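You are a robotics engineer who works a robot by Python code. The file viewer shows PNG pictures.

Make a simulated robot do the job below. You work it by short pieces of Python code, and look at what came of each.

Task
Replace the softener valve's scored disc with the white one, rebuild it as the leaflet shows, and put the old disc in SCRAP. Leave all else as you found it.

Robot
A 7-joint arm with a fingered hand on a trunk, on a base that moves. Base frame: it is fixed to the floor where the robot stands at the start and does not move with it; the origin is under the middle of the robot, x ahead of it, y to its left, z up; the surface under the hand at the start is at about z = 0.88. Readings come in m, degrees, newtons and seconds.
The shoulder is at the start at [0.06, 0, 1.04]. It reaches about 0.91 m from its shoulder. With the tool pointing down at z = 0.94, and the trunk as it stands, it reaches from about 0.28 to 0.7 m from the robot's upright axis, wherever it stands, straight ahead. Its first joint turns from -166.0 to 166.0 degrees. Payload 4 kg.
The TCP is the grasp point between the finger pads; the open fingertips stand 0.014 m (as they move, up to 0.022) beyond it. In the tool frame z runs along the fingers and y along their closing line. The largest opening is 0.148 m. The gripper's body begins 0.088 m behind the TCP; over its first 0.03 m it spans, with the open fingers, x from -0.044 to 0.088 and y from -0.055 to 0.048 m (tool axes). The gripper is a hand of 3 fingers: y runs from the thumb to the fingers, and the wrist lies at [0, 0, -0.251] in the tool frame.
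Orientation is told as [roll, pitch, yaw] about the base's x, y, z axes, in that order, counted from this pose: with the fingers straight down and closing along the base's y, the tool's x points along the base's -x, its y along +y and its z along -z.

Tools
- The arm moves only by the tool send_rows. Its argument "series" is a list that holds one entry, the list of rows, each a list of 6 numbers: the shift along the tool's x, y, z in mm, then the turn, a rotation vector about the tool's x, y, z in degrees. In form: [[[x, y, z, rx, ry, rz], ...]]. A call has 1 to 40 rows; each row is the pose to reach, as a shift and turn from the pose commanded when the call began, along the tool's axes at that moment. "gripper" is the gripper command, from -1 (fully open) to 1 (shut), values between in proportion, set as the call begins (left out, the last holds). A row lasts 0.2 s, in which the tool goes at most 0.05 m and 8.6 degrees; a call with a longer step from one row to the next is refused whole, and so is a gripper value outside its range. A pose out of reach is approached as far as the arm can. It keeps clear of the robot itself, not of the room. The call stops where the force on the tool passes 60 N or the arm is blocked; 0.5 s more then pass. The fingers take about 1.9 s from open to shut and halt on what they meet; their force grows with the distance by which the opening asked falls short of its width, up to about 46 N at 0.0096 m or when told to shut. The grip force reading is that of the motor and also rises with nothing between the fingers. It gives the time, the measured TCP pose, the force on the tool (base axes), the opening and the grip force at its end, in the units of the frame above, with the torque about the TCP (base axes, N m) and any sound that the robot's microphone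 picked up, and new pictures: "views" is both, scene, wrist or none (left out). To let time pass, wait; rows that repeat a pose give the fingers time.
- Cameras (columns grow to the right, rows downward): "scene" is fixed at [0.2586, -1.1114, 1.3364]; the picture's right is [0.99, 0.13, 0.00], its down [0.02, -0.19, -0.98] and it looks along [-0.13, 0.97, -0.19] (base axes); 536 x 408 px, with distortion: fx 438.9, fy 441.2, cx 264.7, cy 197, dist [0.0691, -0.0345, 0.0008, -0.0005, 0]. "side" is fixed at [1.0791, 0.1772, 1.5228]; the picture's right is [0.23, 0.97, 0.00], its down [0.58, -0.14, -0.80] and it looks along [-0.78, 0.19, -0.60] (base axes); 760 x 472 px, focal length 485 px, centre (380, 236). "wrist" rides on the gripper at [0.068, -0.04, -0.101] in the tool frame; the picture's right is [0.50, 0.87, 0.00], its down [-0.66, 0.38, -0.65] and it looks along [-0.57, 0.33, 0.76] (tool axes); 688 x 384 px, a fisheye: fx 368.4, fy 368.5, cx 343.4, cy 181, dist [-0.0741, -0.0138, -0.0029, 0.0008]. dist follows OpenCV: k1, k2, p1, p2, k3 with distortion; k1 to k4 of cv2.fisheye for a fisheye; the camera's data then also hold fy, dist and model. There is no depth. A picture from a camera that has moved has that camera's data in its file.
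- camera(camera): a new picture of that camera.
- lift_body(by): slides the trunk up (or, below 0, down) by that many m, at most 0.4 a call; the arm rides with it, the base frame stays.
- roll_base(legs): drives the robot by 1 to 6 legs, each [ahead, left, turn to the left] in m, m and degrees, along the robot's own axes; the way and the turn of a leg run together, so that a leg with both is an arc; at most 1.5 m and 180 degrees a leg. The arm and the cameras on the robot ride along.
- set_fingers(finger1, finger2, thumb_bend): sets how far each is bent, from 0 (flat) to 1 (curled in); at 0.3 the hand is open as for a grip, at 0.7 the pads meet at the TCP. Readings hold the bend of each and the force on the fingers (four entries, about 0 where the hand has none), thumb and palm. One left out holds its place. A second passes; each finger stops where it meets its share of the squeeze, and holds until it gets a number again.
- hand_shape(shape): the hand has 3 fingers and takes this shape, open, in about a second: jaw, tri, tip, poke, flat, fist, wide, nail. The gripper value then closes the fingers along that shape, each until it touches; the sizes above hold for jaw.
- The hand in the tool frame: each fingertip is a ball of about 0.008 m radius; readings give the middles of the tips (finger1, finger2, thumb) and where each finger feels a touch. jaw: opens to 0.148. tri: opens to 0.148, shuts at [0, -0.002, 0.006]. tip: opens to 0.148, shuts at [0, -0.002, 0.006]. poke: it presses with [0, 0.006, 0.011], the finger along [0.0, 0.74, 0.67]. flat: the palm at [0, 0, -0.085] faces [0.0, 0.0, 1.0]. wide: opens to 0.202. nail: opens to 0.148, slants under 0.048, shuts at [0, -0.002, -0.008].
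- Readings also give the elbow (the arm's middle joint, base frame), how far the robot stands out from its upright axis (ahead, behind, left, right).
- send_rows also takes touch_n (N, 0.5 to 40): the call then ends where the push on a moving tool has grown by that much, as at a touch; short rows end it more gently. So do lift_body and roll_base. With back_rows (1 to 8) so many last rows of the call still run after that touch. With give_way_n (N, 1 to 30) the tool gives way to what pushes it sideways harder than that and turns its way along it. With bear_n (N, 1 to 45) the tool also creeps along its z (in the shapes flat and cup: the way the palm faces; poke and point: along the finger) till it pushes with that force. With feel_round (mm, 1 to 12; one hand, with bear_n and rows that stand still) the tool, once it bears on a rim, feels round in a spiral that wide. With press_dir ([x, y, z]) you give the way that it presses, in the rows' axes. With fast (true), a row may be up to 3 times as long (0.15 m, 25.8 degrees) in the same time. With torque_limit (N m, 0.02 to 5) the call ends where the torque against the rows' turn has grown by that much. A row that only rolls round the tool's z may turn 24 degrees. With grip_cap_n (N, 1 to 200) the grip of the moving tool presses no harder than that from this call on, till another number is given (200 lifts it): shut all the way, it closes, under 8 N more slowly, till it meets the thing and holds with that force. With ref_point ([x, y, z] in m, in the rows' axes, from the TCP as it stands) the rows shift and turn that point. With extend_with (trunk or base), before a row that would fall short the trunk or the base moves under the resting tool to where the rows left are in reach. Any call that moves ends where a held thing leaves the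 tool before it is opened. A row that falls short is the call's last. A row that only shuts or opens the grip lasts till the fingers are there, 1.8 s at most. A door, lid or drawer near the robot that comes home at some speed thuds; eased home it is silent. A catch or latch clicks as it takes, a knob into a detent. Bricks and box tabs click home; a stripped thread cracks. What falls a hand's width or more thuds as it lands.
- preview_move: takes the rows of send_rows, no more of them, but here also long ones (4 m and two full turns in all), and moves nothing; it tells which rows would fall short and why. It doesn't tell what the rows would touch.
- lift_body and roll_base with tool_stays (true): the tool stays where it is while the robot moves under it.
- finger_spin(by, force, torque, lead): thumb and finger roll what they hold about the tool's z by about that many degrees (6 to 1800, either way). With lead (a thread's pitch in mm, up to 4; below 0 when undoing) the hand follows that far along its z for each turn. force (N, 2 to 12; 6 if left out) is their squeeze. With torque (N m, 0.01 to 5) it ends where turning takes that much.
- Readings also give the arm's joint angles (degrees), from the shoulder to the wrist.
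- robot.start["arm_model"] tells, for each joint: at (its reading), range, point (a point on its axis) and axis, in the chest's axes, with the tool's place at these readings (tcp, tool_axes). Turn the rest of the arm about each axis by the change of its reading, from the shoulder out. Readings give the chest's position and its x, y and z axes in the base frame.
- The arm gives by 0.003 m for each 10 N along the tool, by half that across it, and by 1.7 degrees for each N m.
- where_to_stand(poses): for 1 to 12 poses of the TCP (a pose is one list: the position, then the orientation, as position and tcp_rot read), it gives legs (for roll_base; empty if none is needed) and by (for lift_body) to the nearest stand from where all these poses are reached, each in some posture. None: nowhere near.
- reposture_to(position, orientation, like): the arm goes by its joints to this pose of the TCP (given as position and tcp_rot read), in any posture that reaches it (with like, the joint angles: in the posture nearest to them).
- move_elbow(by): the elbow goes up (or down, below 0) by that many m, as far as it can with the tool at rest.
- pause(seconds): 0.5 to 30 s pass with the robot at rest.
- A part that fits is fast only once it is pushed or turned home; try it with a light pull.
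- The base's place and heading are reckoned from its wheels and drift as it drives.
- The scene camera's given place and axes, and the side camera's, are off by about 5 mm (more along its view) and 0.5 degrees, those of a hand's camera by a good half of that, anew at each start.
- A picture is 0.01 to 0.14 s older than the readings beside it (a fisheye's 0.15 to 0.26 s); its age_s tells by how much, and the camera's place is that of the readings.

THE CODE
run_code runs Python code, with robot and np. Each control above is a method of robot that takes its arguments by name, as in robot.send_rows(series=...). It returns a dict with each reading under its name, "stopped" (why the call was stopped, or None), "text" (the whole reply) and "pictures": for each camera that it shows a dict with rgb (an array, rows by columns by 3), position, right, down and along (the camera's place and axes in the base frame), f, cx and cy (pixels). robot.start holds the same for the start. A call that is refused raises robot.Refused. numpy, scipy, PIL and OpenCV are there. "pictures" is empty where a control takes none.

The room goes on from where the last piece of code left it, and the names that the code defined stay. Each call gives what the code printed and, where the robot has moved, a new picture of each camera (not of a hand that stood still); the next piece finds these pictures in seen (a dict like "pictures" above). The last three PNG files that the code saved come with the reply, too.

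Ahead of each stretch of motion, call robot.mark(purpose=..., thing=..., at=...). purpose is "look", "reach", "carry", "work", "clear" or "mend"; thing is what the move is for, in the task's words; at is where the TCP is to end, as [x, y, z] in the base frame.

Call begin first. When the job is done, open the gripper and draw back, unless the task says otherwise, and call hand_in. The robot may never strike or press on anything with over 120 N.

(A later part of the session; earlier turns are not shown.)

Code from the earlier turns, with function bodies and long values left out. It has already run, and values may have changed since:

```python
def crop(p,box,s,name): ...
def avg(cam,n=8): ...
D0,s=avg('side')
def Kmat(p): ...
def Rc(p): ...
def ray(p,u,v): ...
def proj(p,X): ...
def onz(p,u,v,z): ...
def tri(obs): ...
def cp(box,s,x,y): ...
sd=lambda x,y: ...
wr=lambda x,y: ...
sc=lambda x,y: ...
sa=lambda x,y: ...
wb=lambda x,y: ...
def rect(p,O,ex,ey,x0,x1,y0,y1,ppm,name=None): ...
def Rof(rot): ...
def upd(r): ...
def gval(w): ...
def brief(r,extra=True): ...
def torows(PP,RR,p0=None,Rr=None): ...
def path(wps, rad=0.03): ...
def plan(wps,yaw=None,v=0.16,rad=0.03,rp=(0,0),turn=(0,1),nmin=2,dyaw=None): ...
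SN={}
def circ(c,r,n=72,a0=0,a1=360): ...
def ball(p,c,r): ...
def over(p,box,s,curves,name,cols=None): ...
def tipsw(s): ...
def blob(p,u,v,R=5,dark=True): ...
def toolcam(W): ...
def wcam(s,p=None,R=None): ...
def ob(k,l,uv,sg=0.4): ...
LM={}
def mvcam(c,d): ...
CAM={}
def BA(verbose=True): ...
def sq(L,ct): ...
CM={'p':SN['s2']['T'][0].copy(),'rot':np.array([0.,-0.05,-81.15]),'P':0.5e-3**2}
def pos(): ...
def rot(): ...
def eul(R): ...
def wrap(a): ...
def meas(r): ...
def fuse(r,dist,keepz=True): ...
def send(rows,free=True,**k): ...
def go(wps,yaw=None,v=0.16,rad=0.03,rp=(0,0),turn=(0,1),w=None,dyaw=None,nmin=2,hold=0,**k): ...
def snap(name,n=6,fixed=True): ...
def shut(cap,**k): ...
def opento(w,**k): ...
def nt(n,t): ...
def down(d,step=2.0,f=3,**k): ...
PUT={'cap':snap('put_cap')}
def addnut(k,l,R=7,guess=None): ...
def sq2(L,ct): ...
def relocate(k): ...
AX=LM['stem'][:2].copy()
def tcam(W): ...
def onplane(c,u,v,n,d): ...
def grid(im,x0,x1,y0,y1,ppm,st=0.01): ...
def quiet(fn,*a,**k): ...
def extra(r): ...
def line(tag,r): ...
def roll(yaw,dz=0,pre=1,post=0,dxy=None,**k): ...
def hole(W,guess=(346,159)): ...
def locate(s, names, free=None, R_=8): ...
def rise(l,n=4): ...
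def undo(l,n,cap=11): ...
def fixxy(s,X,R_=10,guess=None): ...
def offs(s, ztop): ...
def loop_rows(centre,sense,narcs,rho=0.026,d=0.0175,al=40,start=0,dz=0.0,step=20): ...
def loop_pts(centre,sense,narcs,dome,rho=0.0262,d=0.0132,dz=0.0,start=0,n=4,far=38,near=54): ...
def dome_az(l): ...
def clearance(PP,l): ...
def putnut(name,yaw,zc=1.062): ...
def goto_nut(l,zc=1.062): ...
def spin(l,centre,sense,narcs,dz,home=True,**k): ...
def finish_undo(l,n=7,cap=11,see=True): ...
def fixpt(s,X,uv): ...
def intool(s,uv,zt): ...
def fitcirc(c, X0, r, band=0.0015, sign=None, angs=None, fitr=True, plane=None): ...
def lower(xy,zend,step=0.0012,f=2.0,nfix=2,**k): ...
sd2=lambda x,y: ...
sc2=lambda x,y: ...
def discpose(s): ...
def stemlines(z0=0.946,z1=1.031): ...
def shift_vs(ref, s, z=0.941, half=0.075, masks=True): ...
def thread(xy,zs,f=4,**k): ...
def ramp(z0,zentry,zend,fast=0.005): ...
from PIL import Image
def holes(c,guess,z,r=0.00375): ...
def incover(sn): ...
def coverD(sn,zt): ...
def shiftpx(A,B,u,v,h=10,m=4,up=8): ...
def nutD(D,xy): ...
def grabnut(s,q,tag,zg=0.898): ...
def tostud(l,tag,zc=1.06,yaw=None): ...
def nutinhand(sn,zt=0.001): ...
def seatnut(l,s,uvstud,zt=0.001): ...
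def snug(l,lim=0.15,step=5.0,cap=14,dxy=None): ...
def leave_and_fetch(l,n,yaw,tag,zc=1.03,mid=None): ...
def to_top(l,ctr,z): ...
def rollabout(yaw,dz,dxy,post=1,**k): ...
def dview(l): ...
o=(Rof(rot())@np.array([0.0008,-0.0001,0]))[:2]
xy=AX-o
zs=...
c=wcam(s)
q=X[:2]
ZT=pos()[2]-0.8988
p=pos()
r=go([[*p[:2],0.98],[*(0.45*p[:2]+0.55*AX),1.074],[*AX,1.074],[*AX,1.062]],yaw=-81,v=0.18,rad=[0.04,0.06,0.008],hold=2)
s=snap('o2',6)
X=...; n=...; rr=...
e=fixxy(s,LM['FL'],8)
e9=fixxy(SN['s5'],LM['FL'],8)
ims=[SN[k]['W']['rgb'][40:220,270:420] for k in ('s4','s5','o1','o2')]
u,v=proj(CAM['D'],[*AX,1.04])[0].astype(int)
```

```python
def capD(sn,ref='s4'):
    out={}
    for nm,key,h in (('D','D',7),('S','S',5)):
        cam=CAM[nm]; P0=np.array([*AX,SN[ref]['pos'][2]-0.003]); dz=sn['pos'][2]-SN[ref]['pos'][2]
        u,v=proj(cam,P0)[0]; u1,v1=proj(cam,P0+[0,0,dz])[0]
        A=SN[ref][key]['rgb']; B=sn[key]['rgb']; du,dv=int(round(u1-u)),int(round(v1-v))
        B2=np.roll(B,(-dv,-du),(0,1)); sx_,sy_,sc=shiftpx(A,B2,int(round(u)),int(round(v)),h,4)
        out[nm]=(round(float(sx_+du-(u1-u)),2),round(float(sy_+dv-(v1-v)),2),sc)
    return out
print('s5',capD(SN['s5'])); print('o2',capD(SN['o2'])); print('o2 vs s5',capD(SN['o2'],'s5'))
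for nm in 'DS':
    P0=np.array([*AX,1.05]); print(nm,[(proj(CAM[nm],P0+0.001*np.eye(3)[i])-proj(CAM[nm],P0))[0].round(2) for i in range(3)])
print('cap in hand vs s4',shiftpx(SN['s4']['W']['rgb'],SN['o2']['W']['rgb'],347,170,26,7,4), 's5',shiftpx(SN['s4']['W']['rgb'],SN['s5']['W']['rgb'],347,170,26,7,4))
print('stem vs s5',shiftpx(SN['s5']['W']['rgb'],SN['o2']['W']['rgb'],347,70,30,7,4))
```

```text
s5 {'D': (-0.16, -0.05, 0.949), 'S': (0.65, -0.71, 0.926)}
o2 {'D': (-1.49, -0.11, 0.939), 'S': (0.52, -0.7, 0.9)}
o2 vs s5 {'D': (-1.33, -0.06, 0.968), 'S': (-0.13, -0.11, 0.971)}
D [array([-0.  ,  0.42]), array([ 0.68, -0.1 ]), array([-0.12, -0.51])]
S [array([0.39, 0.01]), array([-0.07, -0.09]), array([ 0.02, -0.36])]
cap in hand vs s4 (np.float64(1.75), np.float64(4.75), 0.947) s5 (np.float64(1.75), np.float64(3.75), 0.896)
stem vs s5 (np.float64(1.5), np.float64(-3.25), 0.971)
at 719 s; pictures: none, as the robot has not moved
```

```python
p=pos(); xy=p[:2]+[-0.0012,0.0022]
zs=[1.0605,1.058,1.056,1.0543,1.0526,1.051,1.049,1.047,1.045,1.0435,1.042,1.0407,1.0394,1.0381,1.0368]
r=thread(xy,zs,f=4); print(r['text'])
s=snap('o3',5); print(capD(s))
ims=[SN[k]['W']['rgb'][40:220,270:420] for k in ('s4','o3')]
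Image.fromarray(np.hstack(ims)).resize((300*4,180*4),Image.LANCZOS).save('b.png')
u,v=proj(CAM['D'],[*AX,1.03])[0].astype(int)
Image.fromarray(np.hstack([SN[k]['D']['rgb'][v-30:v+30,u-30:u+30] for k in ('s4','o3')])).resize((120*10,60*10),Image.LANCZOS).save('c.png')
```

```text
t=722.3 pos=[0.482, 0.0889, 1.0389] rot=[0.2, 0.2, -81.2] F=[-0.2, -0.7, 2.1] T=[-0.01, -0.04, 0.02] w=0.0223 gf=19.9 ff=[19.2, 19.7, 0.1, 0.1, 15.1, 0.0] j7=-42.7 stopped=stopped in row 15: the force on the tool changed by as much as was asked; the commanded pose now lies on the row's line, as far along as the tool got
   | touch: [[0.0099, 0.0072, 0.0051], [-0.0122, 0.0084, 0.0043], [0.0003, -0.0107, 0.0037]]
   | joints allow a turn about the tool's z of: [240.0, -170.0]
   | stopped in row 15: the force on the tool changed by as much as was asked; the commanded pose now lies on the row's line, as far along as the tool got
   est [0.4827 0.0896 1.0395] [  0.1   0.1 -81.1] meas-est mm [0. 0. 0.]
time: 722.3
position: [0.482, 0.0889, 1.0389]
tcp_rot: [0.2, 0.2, -81.2]
ft_force: [-0.2, -0.7, 2.1]
ft_torque: [-0.01, -0.04, 0.02]
grip_width: 0.0223
grasp_force: 19.9
shape: tip
bend: [0.65, 0.65, 0.65]
finger forces: [19.2, 19.7, 0.1, 0.1, 15.1, 0.0]
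fingertips: [[0.0155, 0.009, 0.0045], [-0.0154, 0.0105, 0.006], [0.0005, -0.0168, 0.0045]]
touch: [[0.0099, 0.0072, 0.0051], [-0.0122, 0.0084, 0.0043], [0.0003, -0.0107, 0.0037]]
joint angles: [29.1, 32.8, -19.0, 82.1, 11.2, 66.9, -42.7]
elbow: [0.2177, 0.2566, 1.3858]
joints allow a turn about the tool's z of: [240.0, -170.0]
trunk travel left (down, up): [-0.554, 0.036]
robot x, y, heading: [-0.0392, 0.3038, 15.8]
stands out: [0.5, 0.306, 0.342, 0.406]
chest position: [-0.0412, 0.3028, 1.1193]
chest axes: [[0.963, 0.2696, 0.0], [-0.2696, 0.963, 0.0], [0.0, 0.0, 1.0]]
stopped in row 15: the force on the tool changed by as much as was asked; the commanded pose now lies on the row's line, as far along as the tool got
{'D': (0.08, -0.95, 0.942), 'S': (-0.12, -0.65, 0.978)}
at 722 s; pictures: scene, wrist, side, b.png, c.png
```

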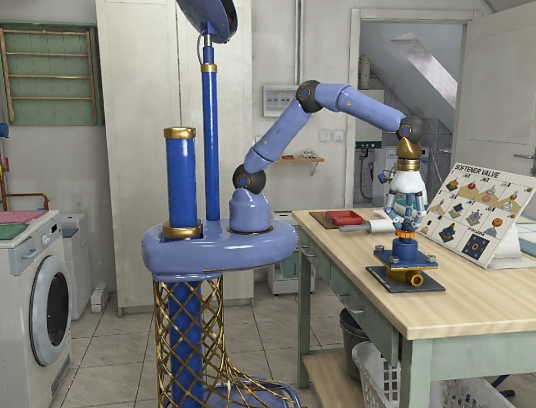

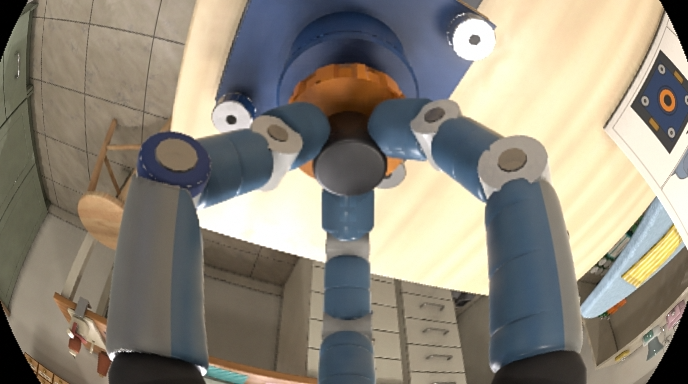

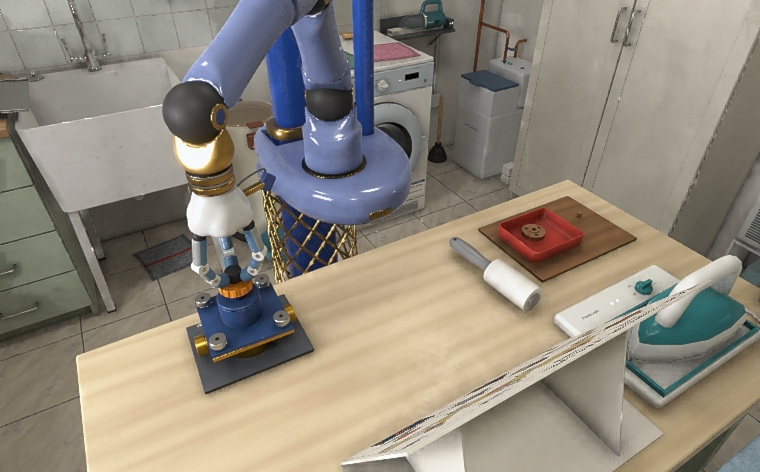

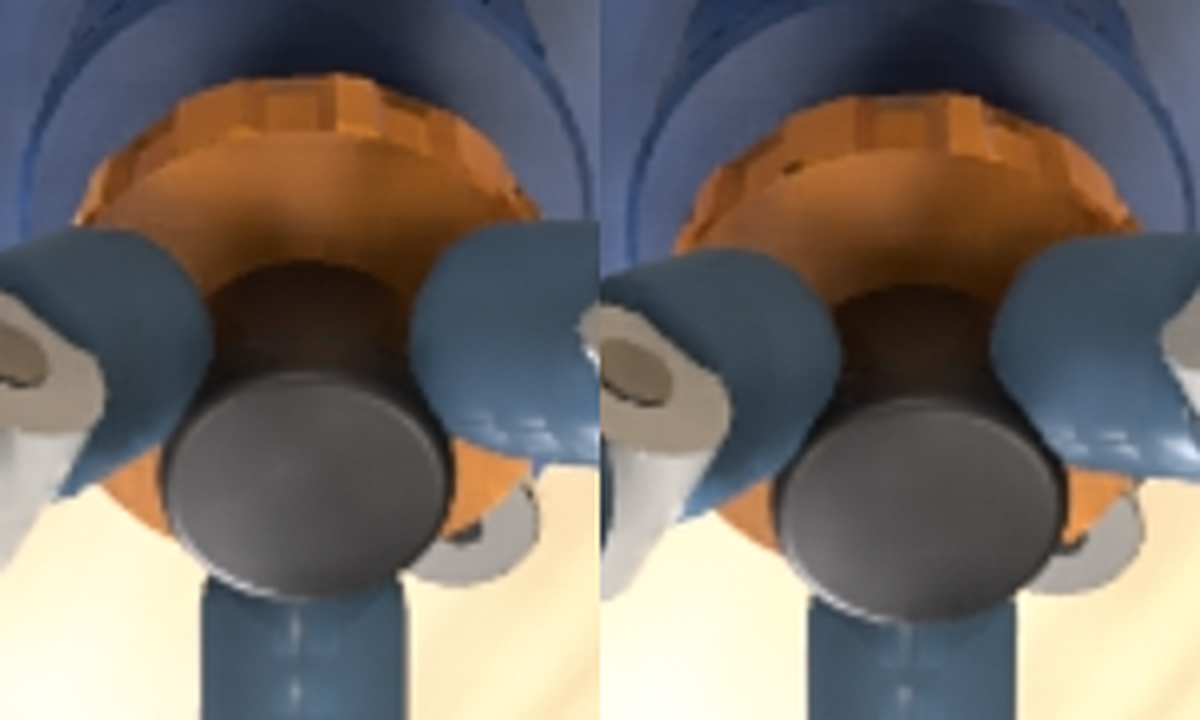

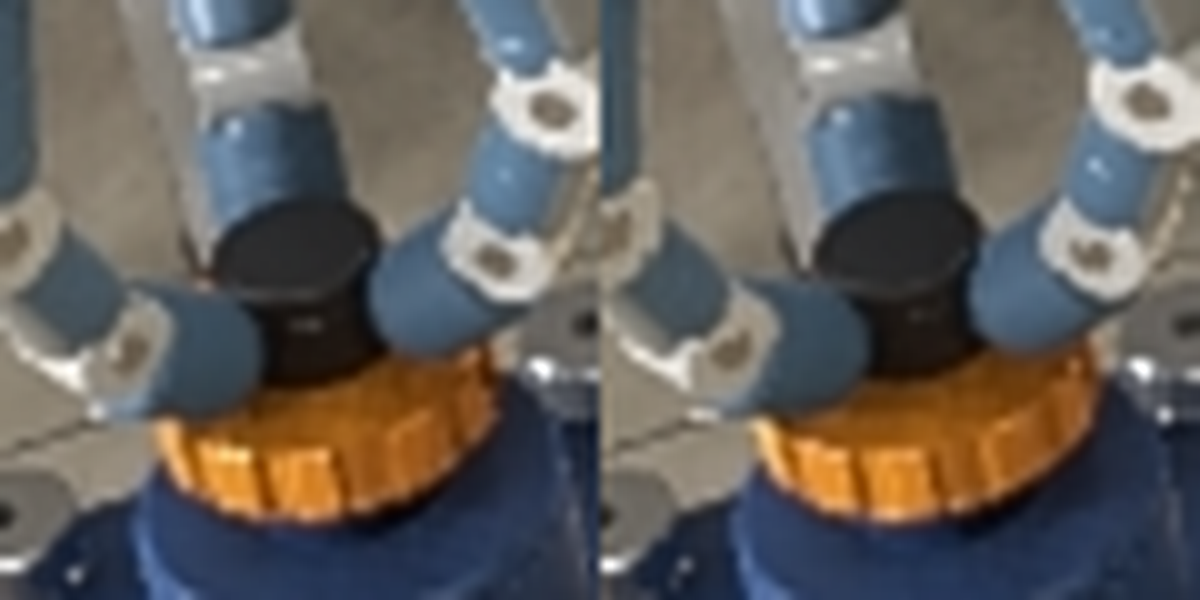

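```python
robot.mark(purpose='work',thing='cap',at=[*AX,1.038])
r=down(0.0081,step=0.9,f=16,grip_cap_n=26); print(r['text'])
s=snap('o4',5)
def capabs(sn,ref='s4'):
    out={}
    for nm,h in (('D',7),('S',5)):
        u,v=proj(CAM[nm],[*AX,1.037])[0].round().astype(int); out[nm]=tuple(float(x) for x in shiftpx(SN[ref][nm]['rgb'],sn[nm]['rgb'],u,v,h,4))
    return out
print(capabs(SN['o3']),capabs(s))
u,v=proj(CAM['D'],[*AX,1.03])[0].astype(int)
Image.fromarray(np.hstack([SN[k]['D']['rgb'][v-30:v+30,u-30:u+30] for k in ('s4','o4')])).resize((120*10,60*10),Image.LANCZOS).save('c.png')
```

```text
t=724.2 pos=[0.4829, 0.0885, 1.0369] rot=[0.4, 0.1, -81.3] F=[0.3, -0.1, 12.5] T=[0.01, -0.06, 0.0] w=0.0228 gf=26.3 ff=[27.0, 26.9, 0.0, 0.0, 21.8, 0.0] j7=-42.8 stopped=None
   | touch: [[0.0099, 0.0075, 0.0052], [-0.012, 0.0083, 0.0045], [0.0002, -0.0107, 0.0043]]
   | joints allow a turn about the tool's z of: [240.0, -170.0]
   | heard: snap
   est [0.483  0.0896 1.034 ] [  0.2   0.1 -81.1] meas-est mm [-0.  -0.4  3.4]
time: 724.2
position: [0.4829, 0.0885, 1.0369]
tcp_rot: [0.4, 0.1, -81.3]
ft_force: [0.3, -0.1, 12.5]
ft_torque: [0.01, -0.06, 0.0]
grip_width: 0.0228
grasp_force: 26.3
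shape: tip
bend: [0.66, 0.65, 0.65]
finger forces: [27.0, 26.9, 0.0, 0.0, 21.8, 0.0]
fingertips: [[0.0144, 0.0096, 0.0051], [-0.0156, 0.01, 0.0047], [-0.0002, -0.0147, 0.004]]
touch: [[0.0099, 0.0075, 0.0052], [-0.012, 0.0083, 0.0045], [0.0002, -0.0107, 0.0043]]
joint angles: [29.2, 32.9, -18.9, 82.4, 11.3, 66.2, -42.8]
elbow: [0.2198, 0.2582, 1.3829]
joints allow a turn about the tool's z of: [240.0, -170.0]
trunk travel left (down, up): [-0.554, 0.036]
robot x, y, heading: [-0.0392, 0.3038, 15.8]
stands out: [0.499, 0.306, 0.342, 0.406]
chest position: [-0.0423, 0.3024, 1.1185]
chest axes: [[0.963, 0.2696, 0.0006], [-0.2696, 0.963, -0.0004], [-0.0006, 0.0002, 1.0]]
heard: snap
{'D': (0.375, -0.75, 0.972), 'S': (-0.125, -0.5, 0.978)} {'D': (0.25, 0.0, 0.984), 'S': (-0.125, 0.0, 0.987)}
at 724 s; pictures: scene, wrist, side, c.png
```

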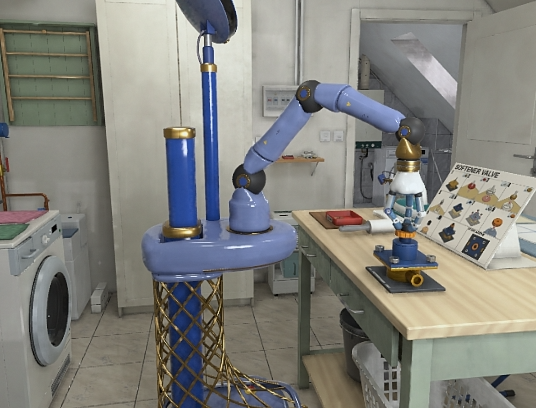

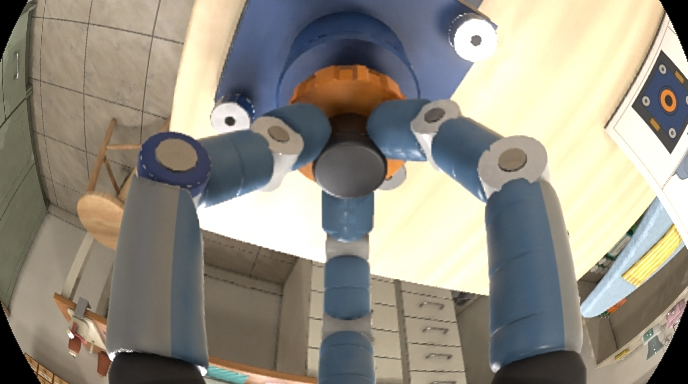

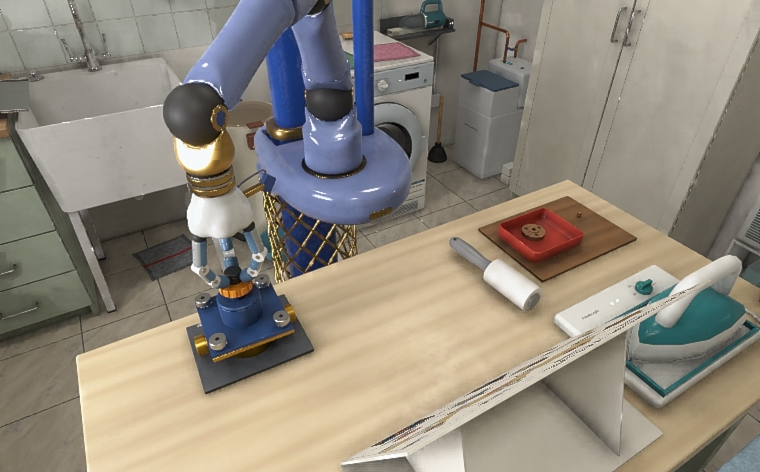

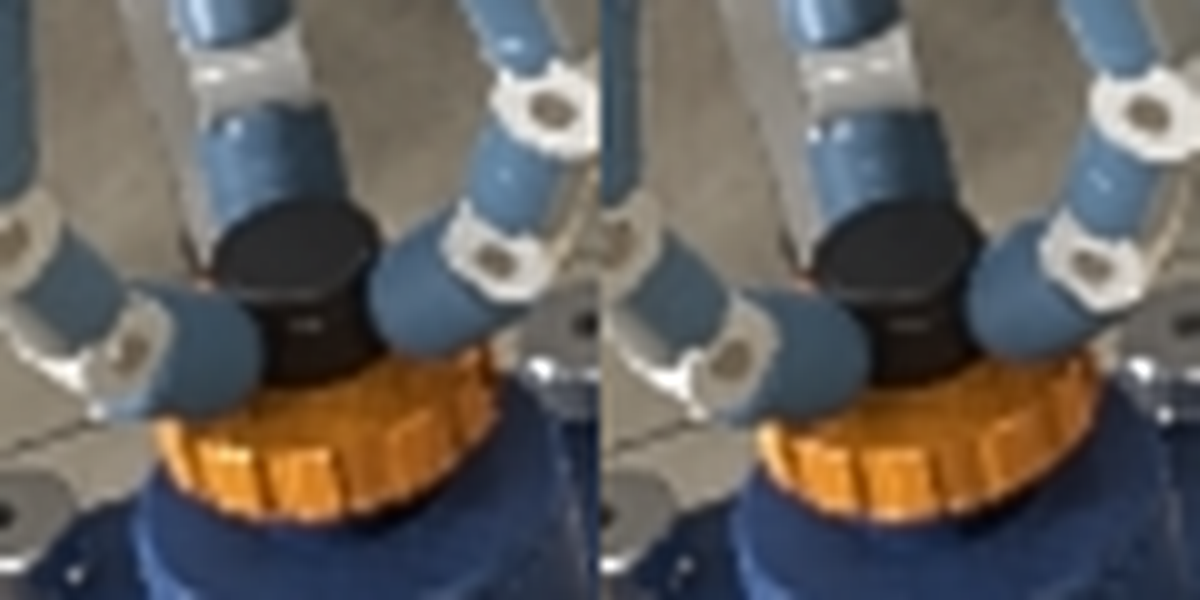

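```python
rows=[[0,0,-2.5,0,0,0],[0,0,-4.8,0,0,0]]+[[0,0,-5.6,0,0,0]]*4
r=send(rows,free=False); f=r['mean force'][2]; print(f)
d=(f+2.3)*0.42
if d>0.2:
    r=send([[0,0,-d/2,0,0,0]]+[[0,0,-d,0,0,0]]*4,free=False); print(r['mean force'],r['text'].split('\n')[-1])
s=snap('o5',4); print(capabs(s))
```

```text
t=725.5 pos=[0.4814, 0.0886, 1.0384] rot=[0.2, 0.1, -81.3] F=[0.3, -3.5, 0.6] T=[0.0, -0.04, -0.01] w=0.0227 gf=25.5 ff=[25.5, 27.5, 0.0, 0.0, 20.6, 0.1] j7=-42.7 stopped=None
   | mean force: [0.63, -2.77, 0.86]
   | touch: [[0.0099, 0.0088, 0.0049], [-0.0122, 0.0084, 0.0038], [-0.0004, -0.0102, 0.0029]]
   | joints allow a turn about the tool's z of: [240.0, -170.0]
   est [0.483  0.0895 1.0396] [  0.2   0.1 -81.1] meas-est mm [-0.7 -0.4 -1.2]
0.86
t=726.6 pos=[0.4815, 0.0886, 1.0385] rot=[0.1, 0.1, -81.3] F=[0.9, -2.1, -0.5] T=[0.0, -0.06, 0.03] w=0.0228 gf=26.1 ff=[25.3, 27.3, 0.0, 0.0, 20.0, 0.0] j7=-42.7 stopped=None
   | mean force: [0.54, -2.88, -1.39]
   | touch: [[0.0103, 0.0063, 0.0047], [-0.0127, 0.008, 0.0036], [-0.0001, -0.0112, 0.004]]
   | joints allow a turn about the tool's z of: [240.0, -170.0]
   est [0.483  0.0895 1.041 ] [  0.2   0.1 -81.1] meas-est mm [-0.7 -0.4 -2.4]
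[0.54, -2.88, -1.39] chest axes: [[0.963, 0.2696, -0.0001], [-0.2696, 0.963, 0.0004], [0.0002, -0.0003, 1.0]]
{'D': (0.25, 0.0, 0.982), 'S': (-0.125, 0.0, 0.989)}
at 727 s; pictures: scene, wrist, side
```

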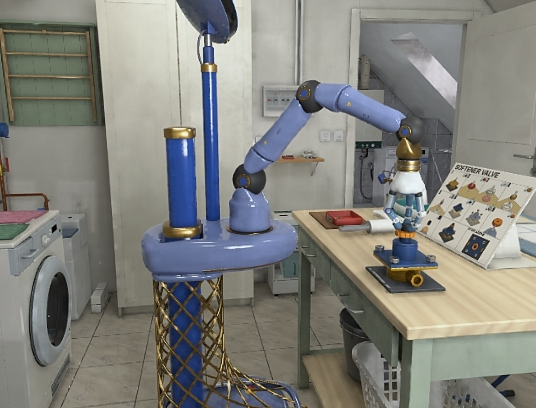

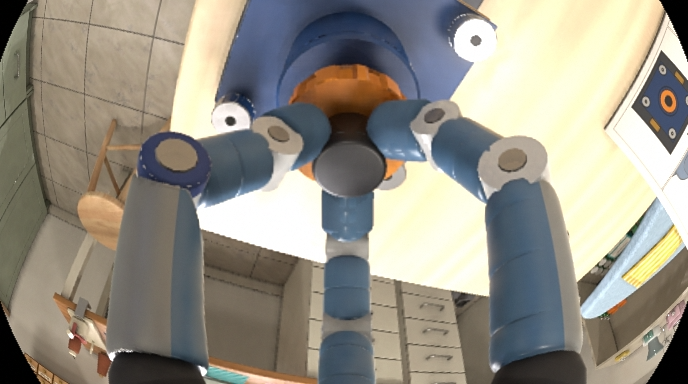

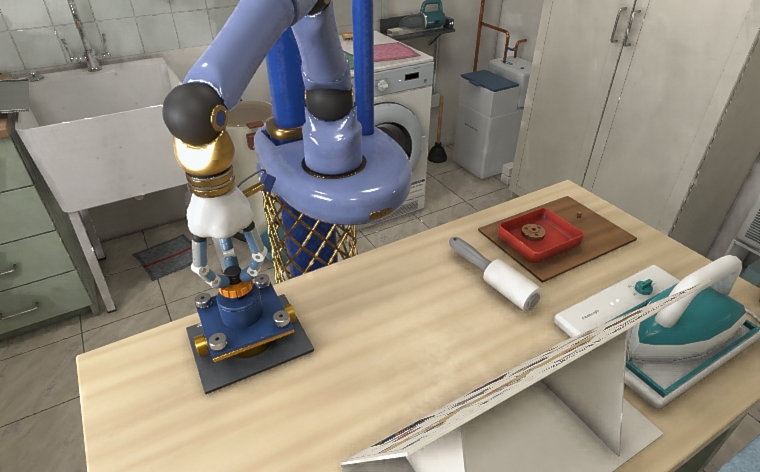

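```python
p=pos()
robot.mark(purpose='clear',thing='cap',at=[0.42,0.22,1.15])
r=opento(0.05)
r=go([[*p[:2],1.13],[0.42,0.22,1.15]],v=0.16,rad=0.04,w=0.148,hold=1); print(r['text'])
s=snap('fin',4)
D,_=avg('side',6); S,_=avg('scene',6)
print([rise(l) for l in ('FL','FR','NL','NR')])
u,v=proj(CAM['D'],[*AX,0.98])[0].astype(int)
Image.fromarray(np.hstack([A['rgb'][v-55:v+95,u-75:u+90] for A in (D0,D)])).resize((330*5,150*5),Image.LANCZOS).save('a.png')
Image.fromarray(np.vstack([D0['rgb'][150:472],D['rgb'][150:472]])).resize((1520,1288),Image.LANCZOS).save('b.png')
S0=robot.start['pictures']['scene']['rgb']
Image.fromarray(np.hstack([S0[150:330,280:536],S['rgb'][150:330,280:536]])).resize((512*3,180*3),Image.LANCZOS).save('c.png')
u,v=proj(CAM['D'],[*AX,1.037])[0].round().astype(int); print('cap vs start',shiftpx(D0['rgb'],D['rgb'],u,v,7,4))
```

```text
t=728.1 pos=[0.4814, 0.0898, 1.0367] rot=[0.1, 0.1, -81.2] F=[-0.1, -0.2, 0.4] T=[0.03, 0.0, 0.04] w=0.0493 gf=0.1 ff=[0.0, 0.0, 0.0, 0.0, 0.0, 0.0] j7=-42.6 stopped=None
   | mean force: [-0.03, -0.95, 0.02]
   | joints allow a turn about the tool's z of: [240.0, -170.0]
   est [0.483  0.0895 1.041 ] [  0.2   0.1 -81.1] meas-est mm [-0.6  0.3 -3.2]
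t=730.5 pos=[0.4202, 0.2214, 1.1454] rot=[-0.2, -0.1, -81.5] F=[-0.1, -0.4, 0.5] T=[-0.01, 0.0, -0.02] w=0.1467 gf=0.0 ff=[0.0, 0.1, 0.0, 0.0, 0.0, 0.1] j7=-24.8 stopped=None
   | joints allow a turn about the tool's z of: [200.0, -150.0]
   est [0.4202 0.2205 1.1478] [ -0.1  -0.  -81.2] meas-est mm [ 0.2  0.4 -1.9]
time: 730.5
position: [0.4202, 0.2214, 1.1454]
tcp_rot: [-0.2, -0.1, -81.5]
ft_force: [-0.1, -0.4, 0.5]
ft_torque: [-0.01, 0.0, -0.02]
grip_width: 0.1467
grasp_force: 0.0
shape: tip
bend: [0.3, 0.3, 0.3]
finger forces: [0.0, 0.1, 0.0, 0.0, 0.0, 0.1]
fingertips: [[0.0705, 0.041, 0.0048], [-0.0709, 0.0412, 0.0063], [0.0002, -0.0821, 0.0058]]
joint angles: [14.6, 10.1, -16.7, 95.1, 2.8, 75.3, -24.8]
elbow: [0.11, 0.3088, 1.4465]
joints allow a turn about the tool's z of: [200.0, -150.0]
trunk travel left (down, up): [-0.554, 0.036]
robot x, y, heading: [-0.0392, 0.3038, 15.8]
stands out: [0.484, 0.306, 0.342, 0.308]
chest position: [-0.0421, 0.3023, 1.1185]
chest axes: [[0.963, 0.2696, 0.0], [-0.2696, 0.963, -0.0001], [0.0, 0.0001, 1.0]]
[-0.12, 0.01, -0.08, -0.02]
cap vs start (np.float64(0.0), np.float64(0.0), 0.948)
at 731 s; pictures: scene, wrist, side, a.png, b.png, c.png
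```

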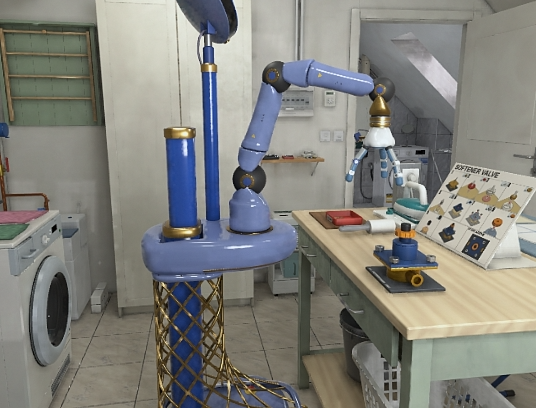

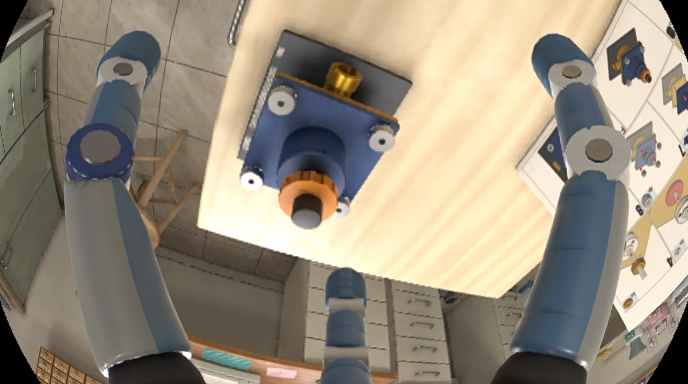

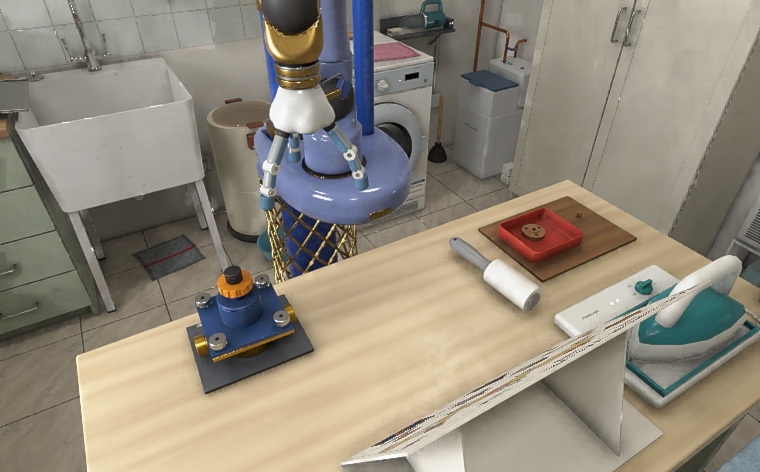

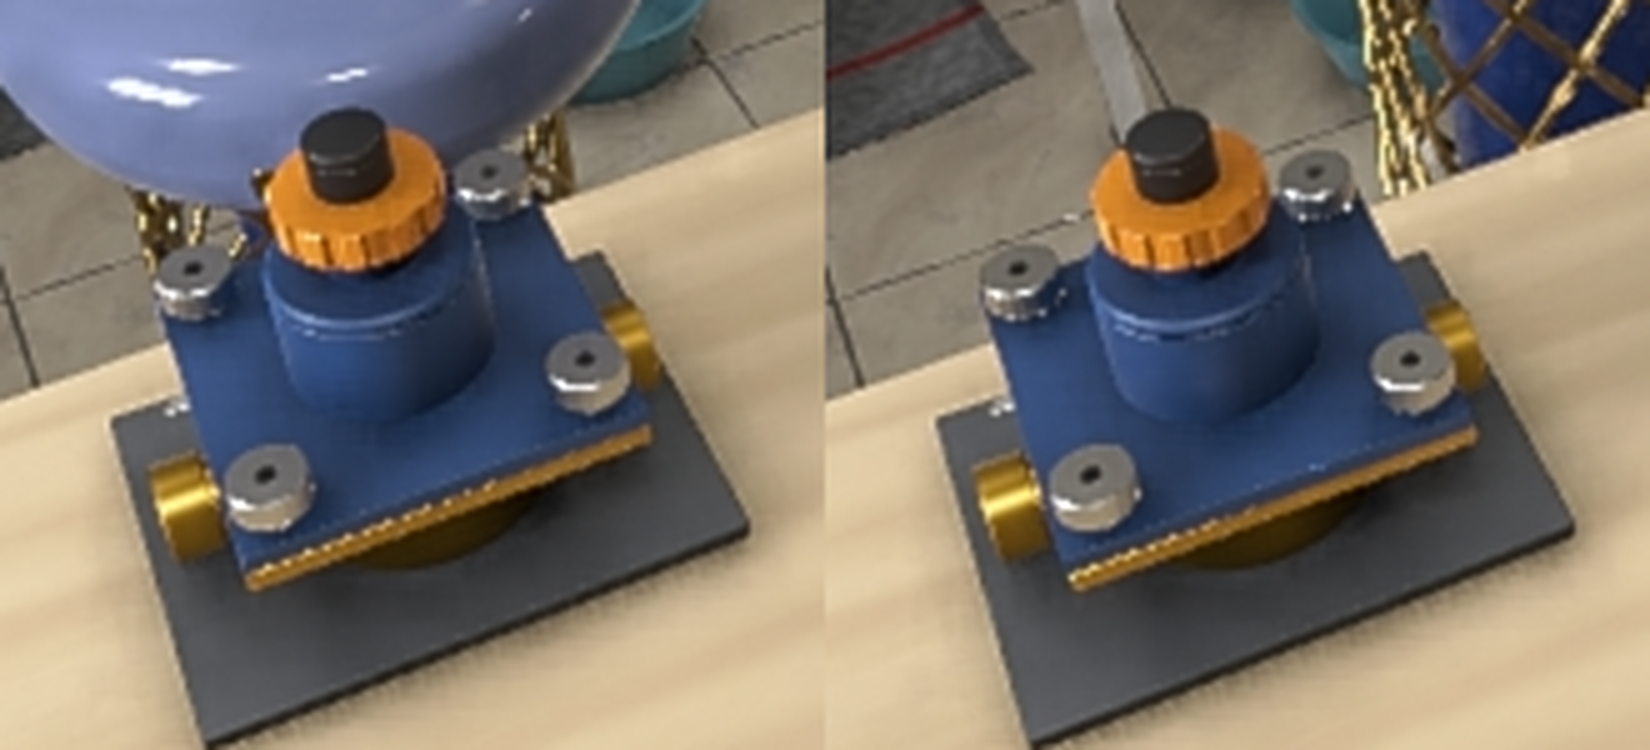

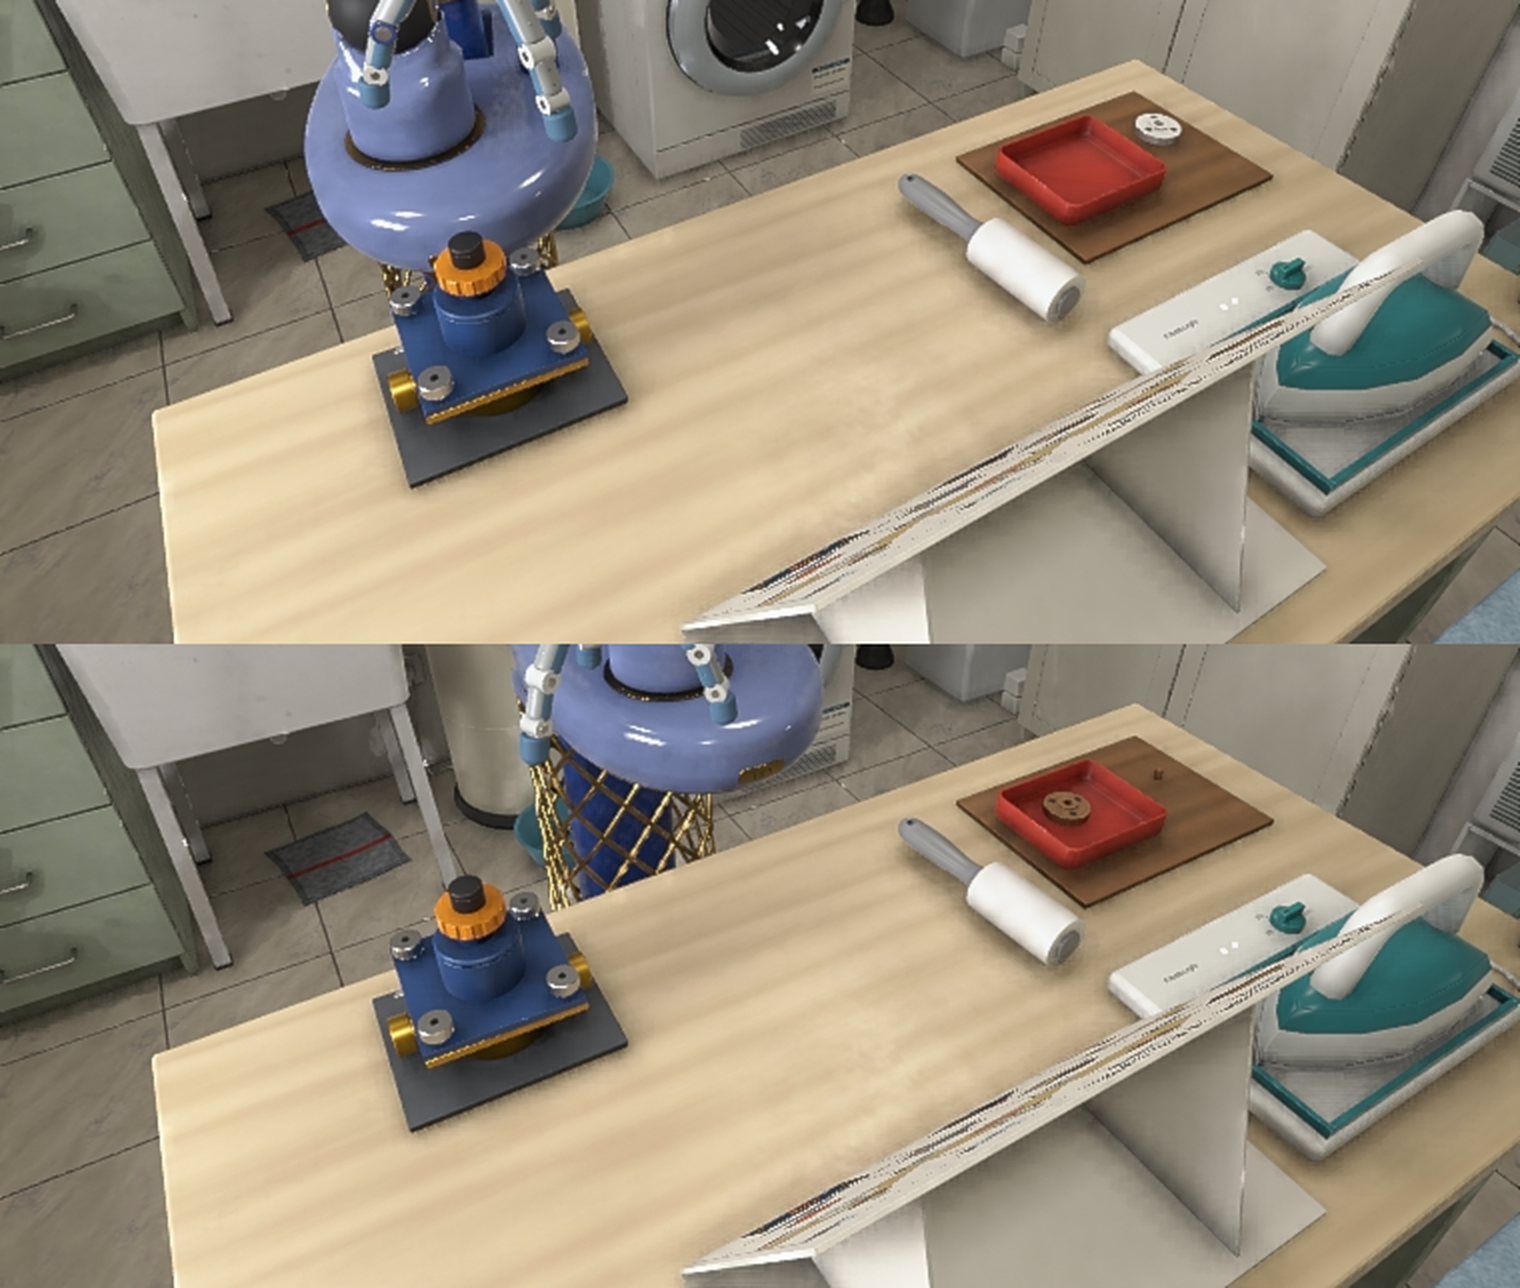

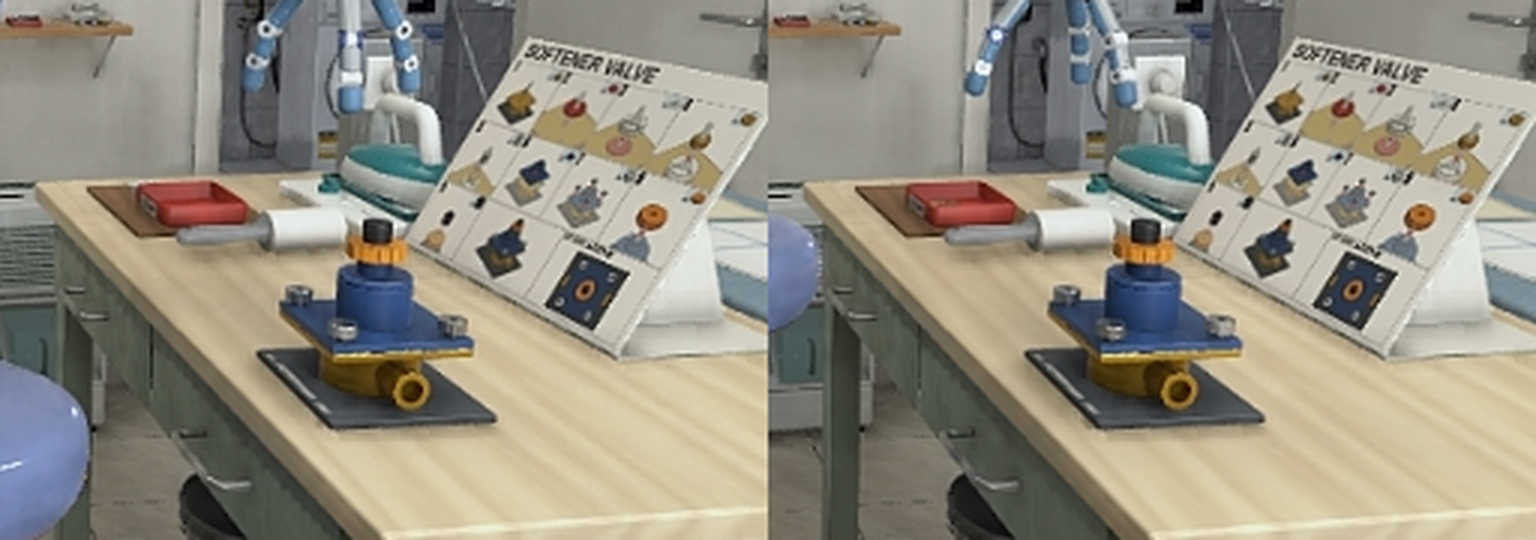

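Request:
hand_in()

```text
Handed in.
```

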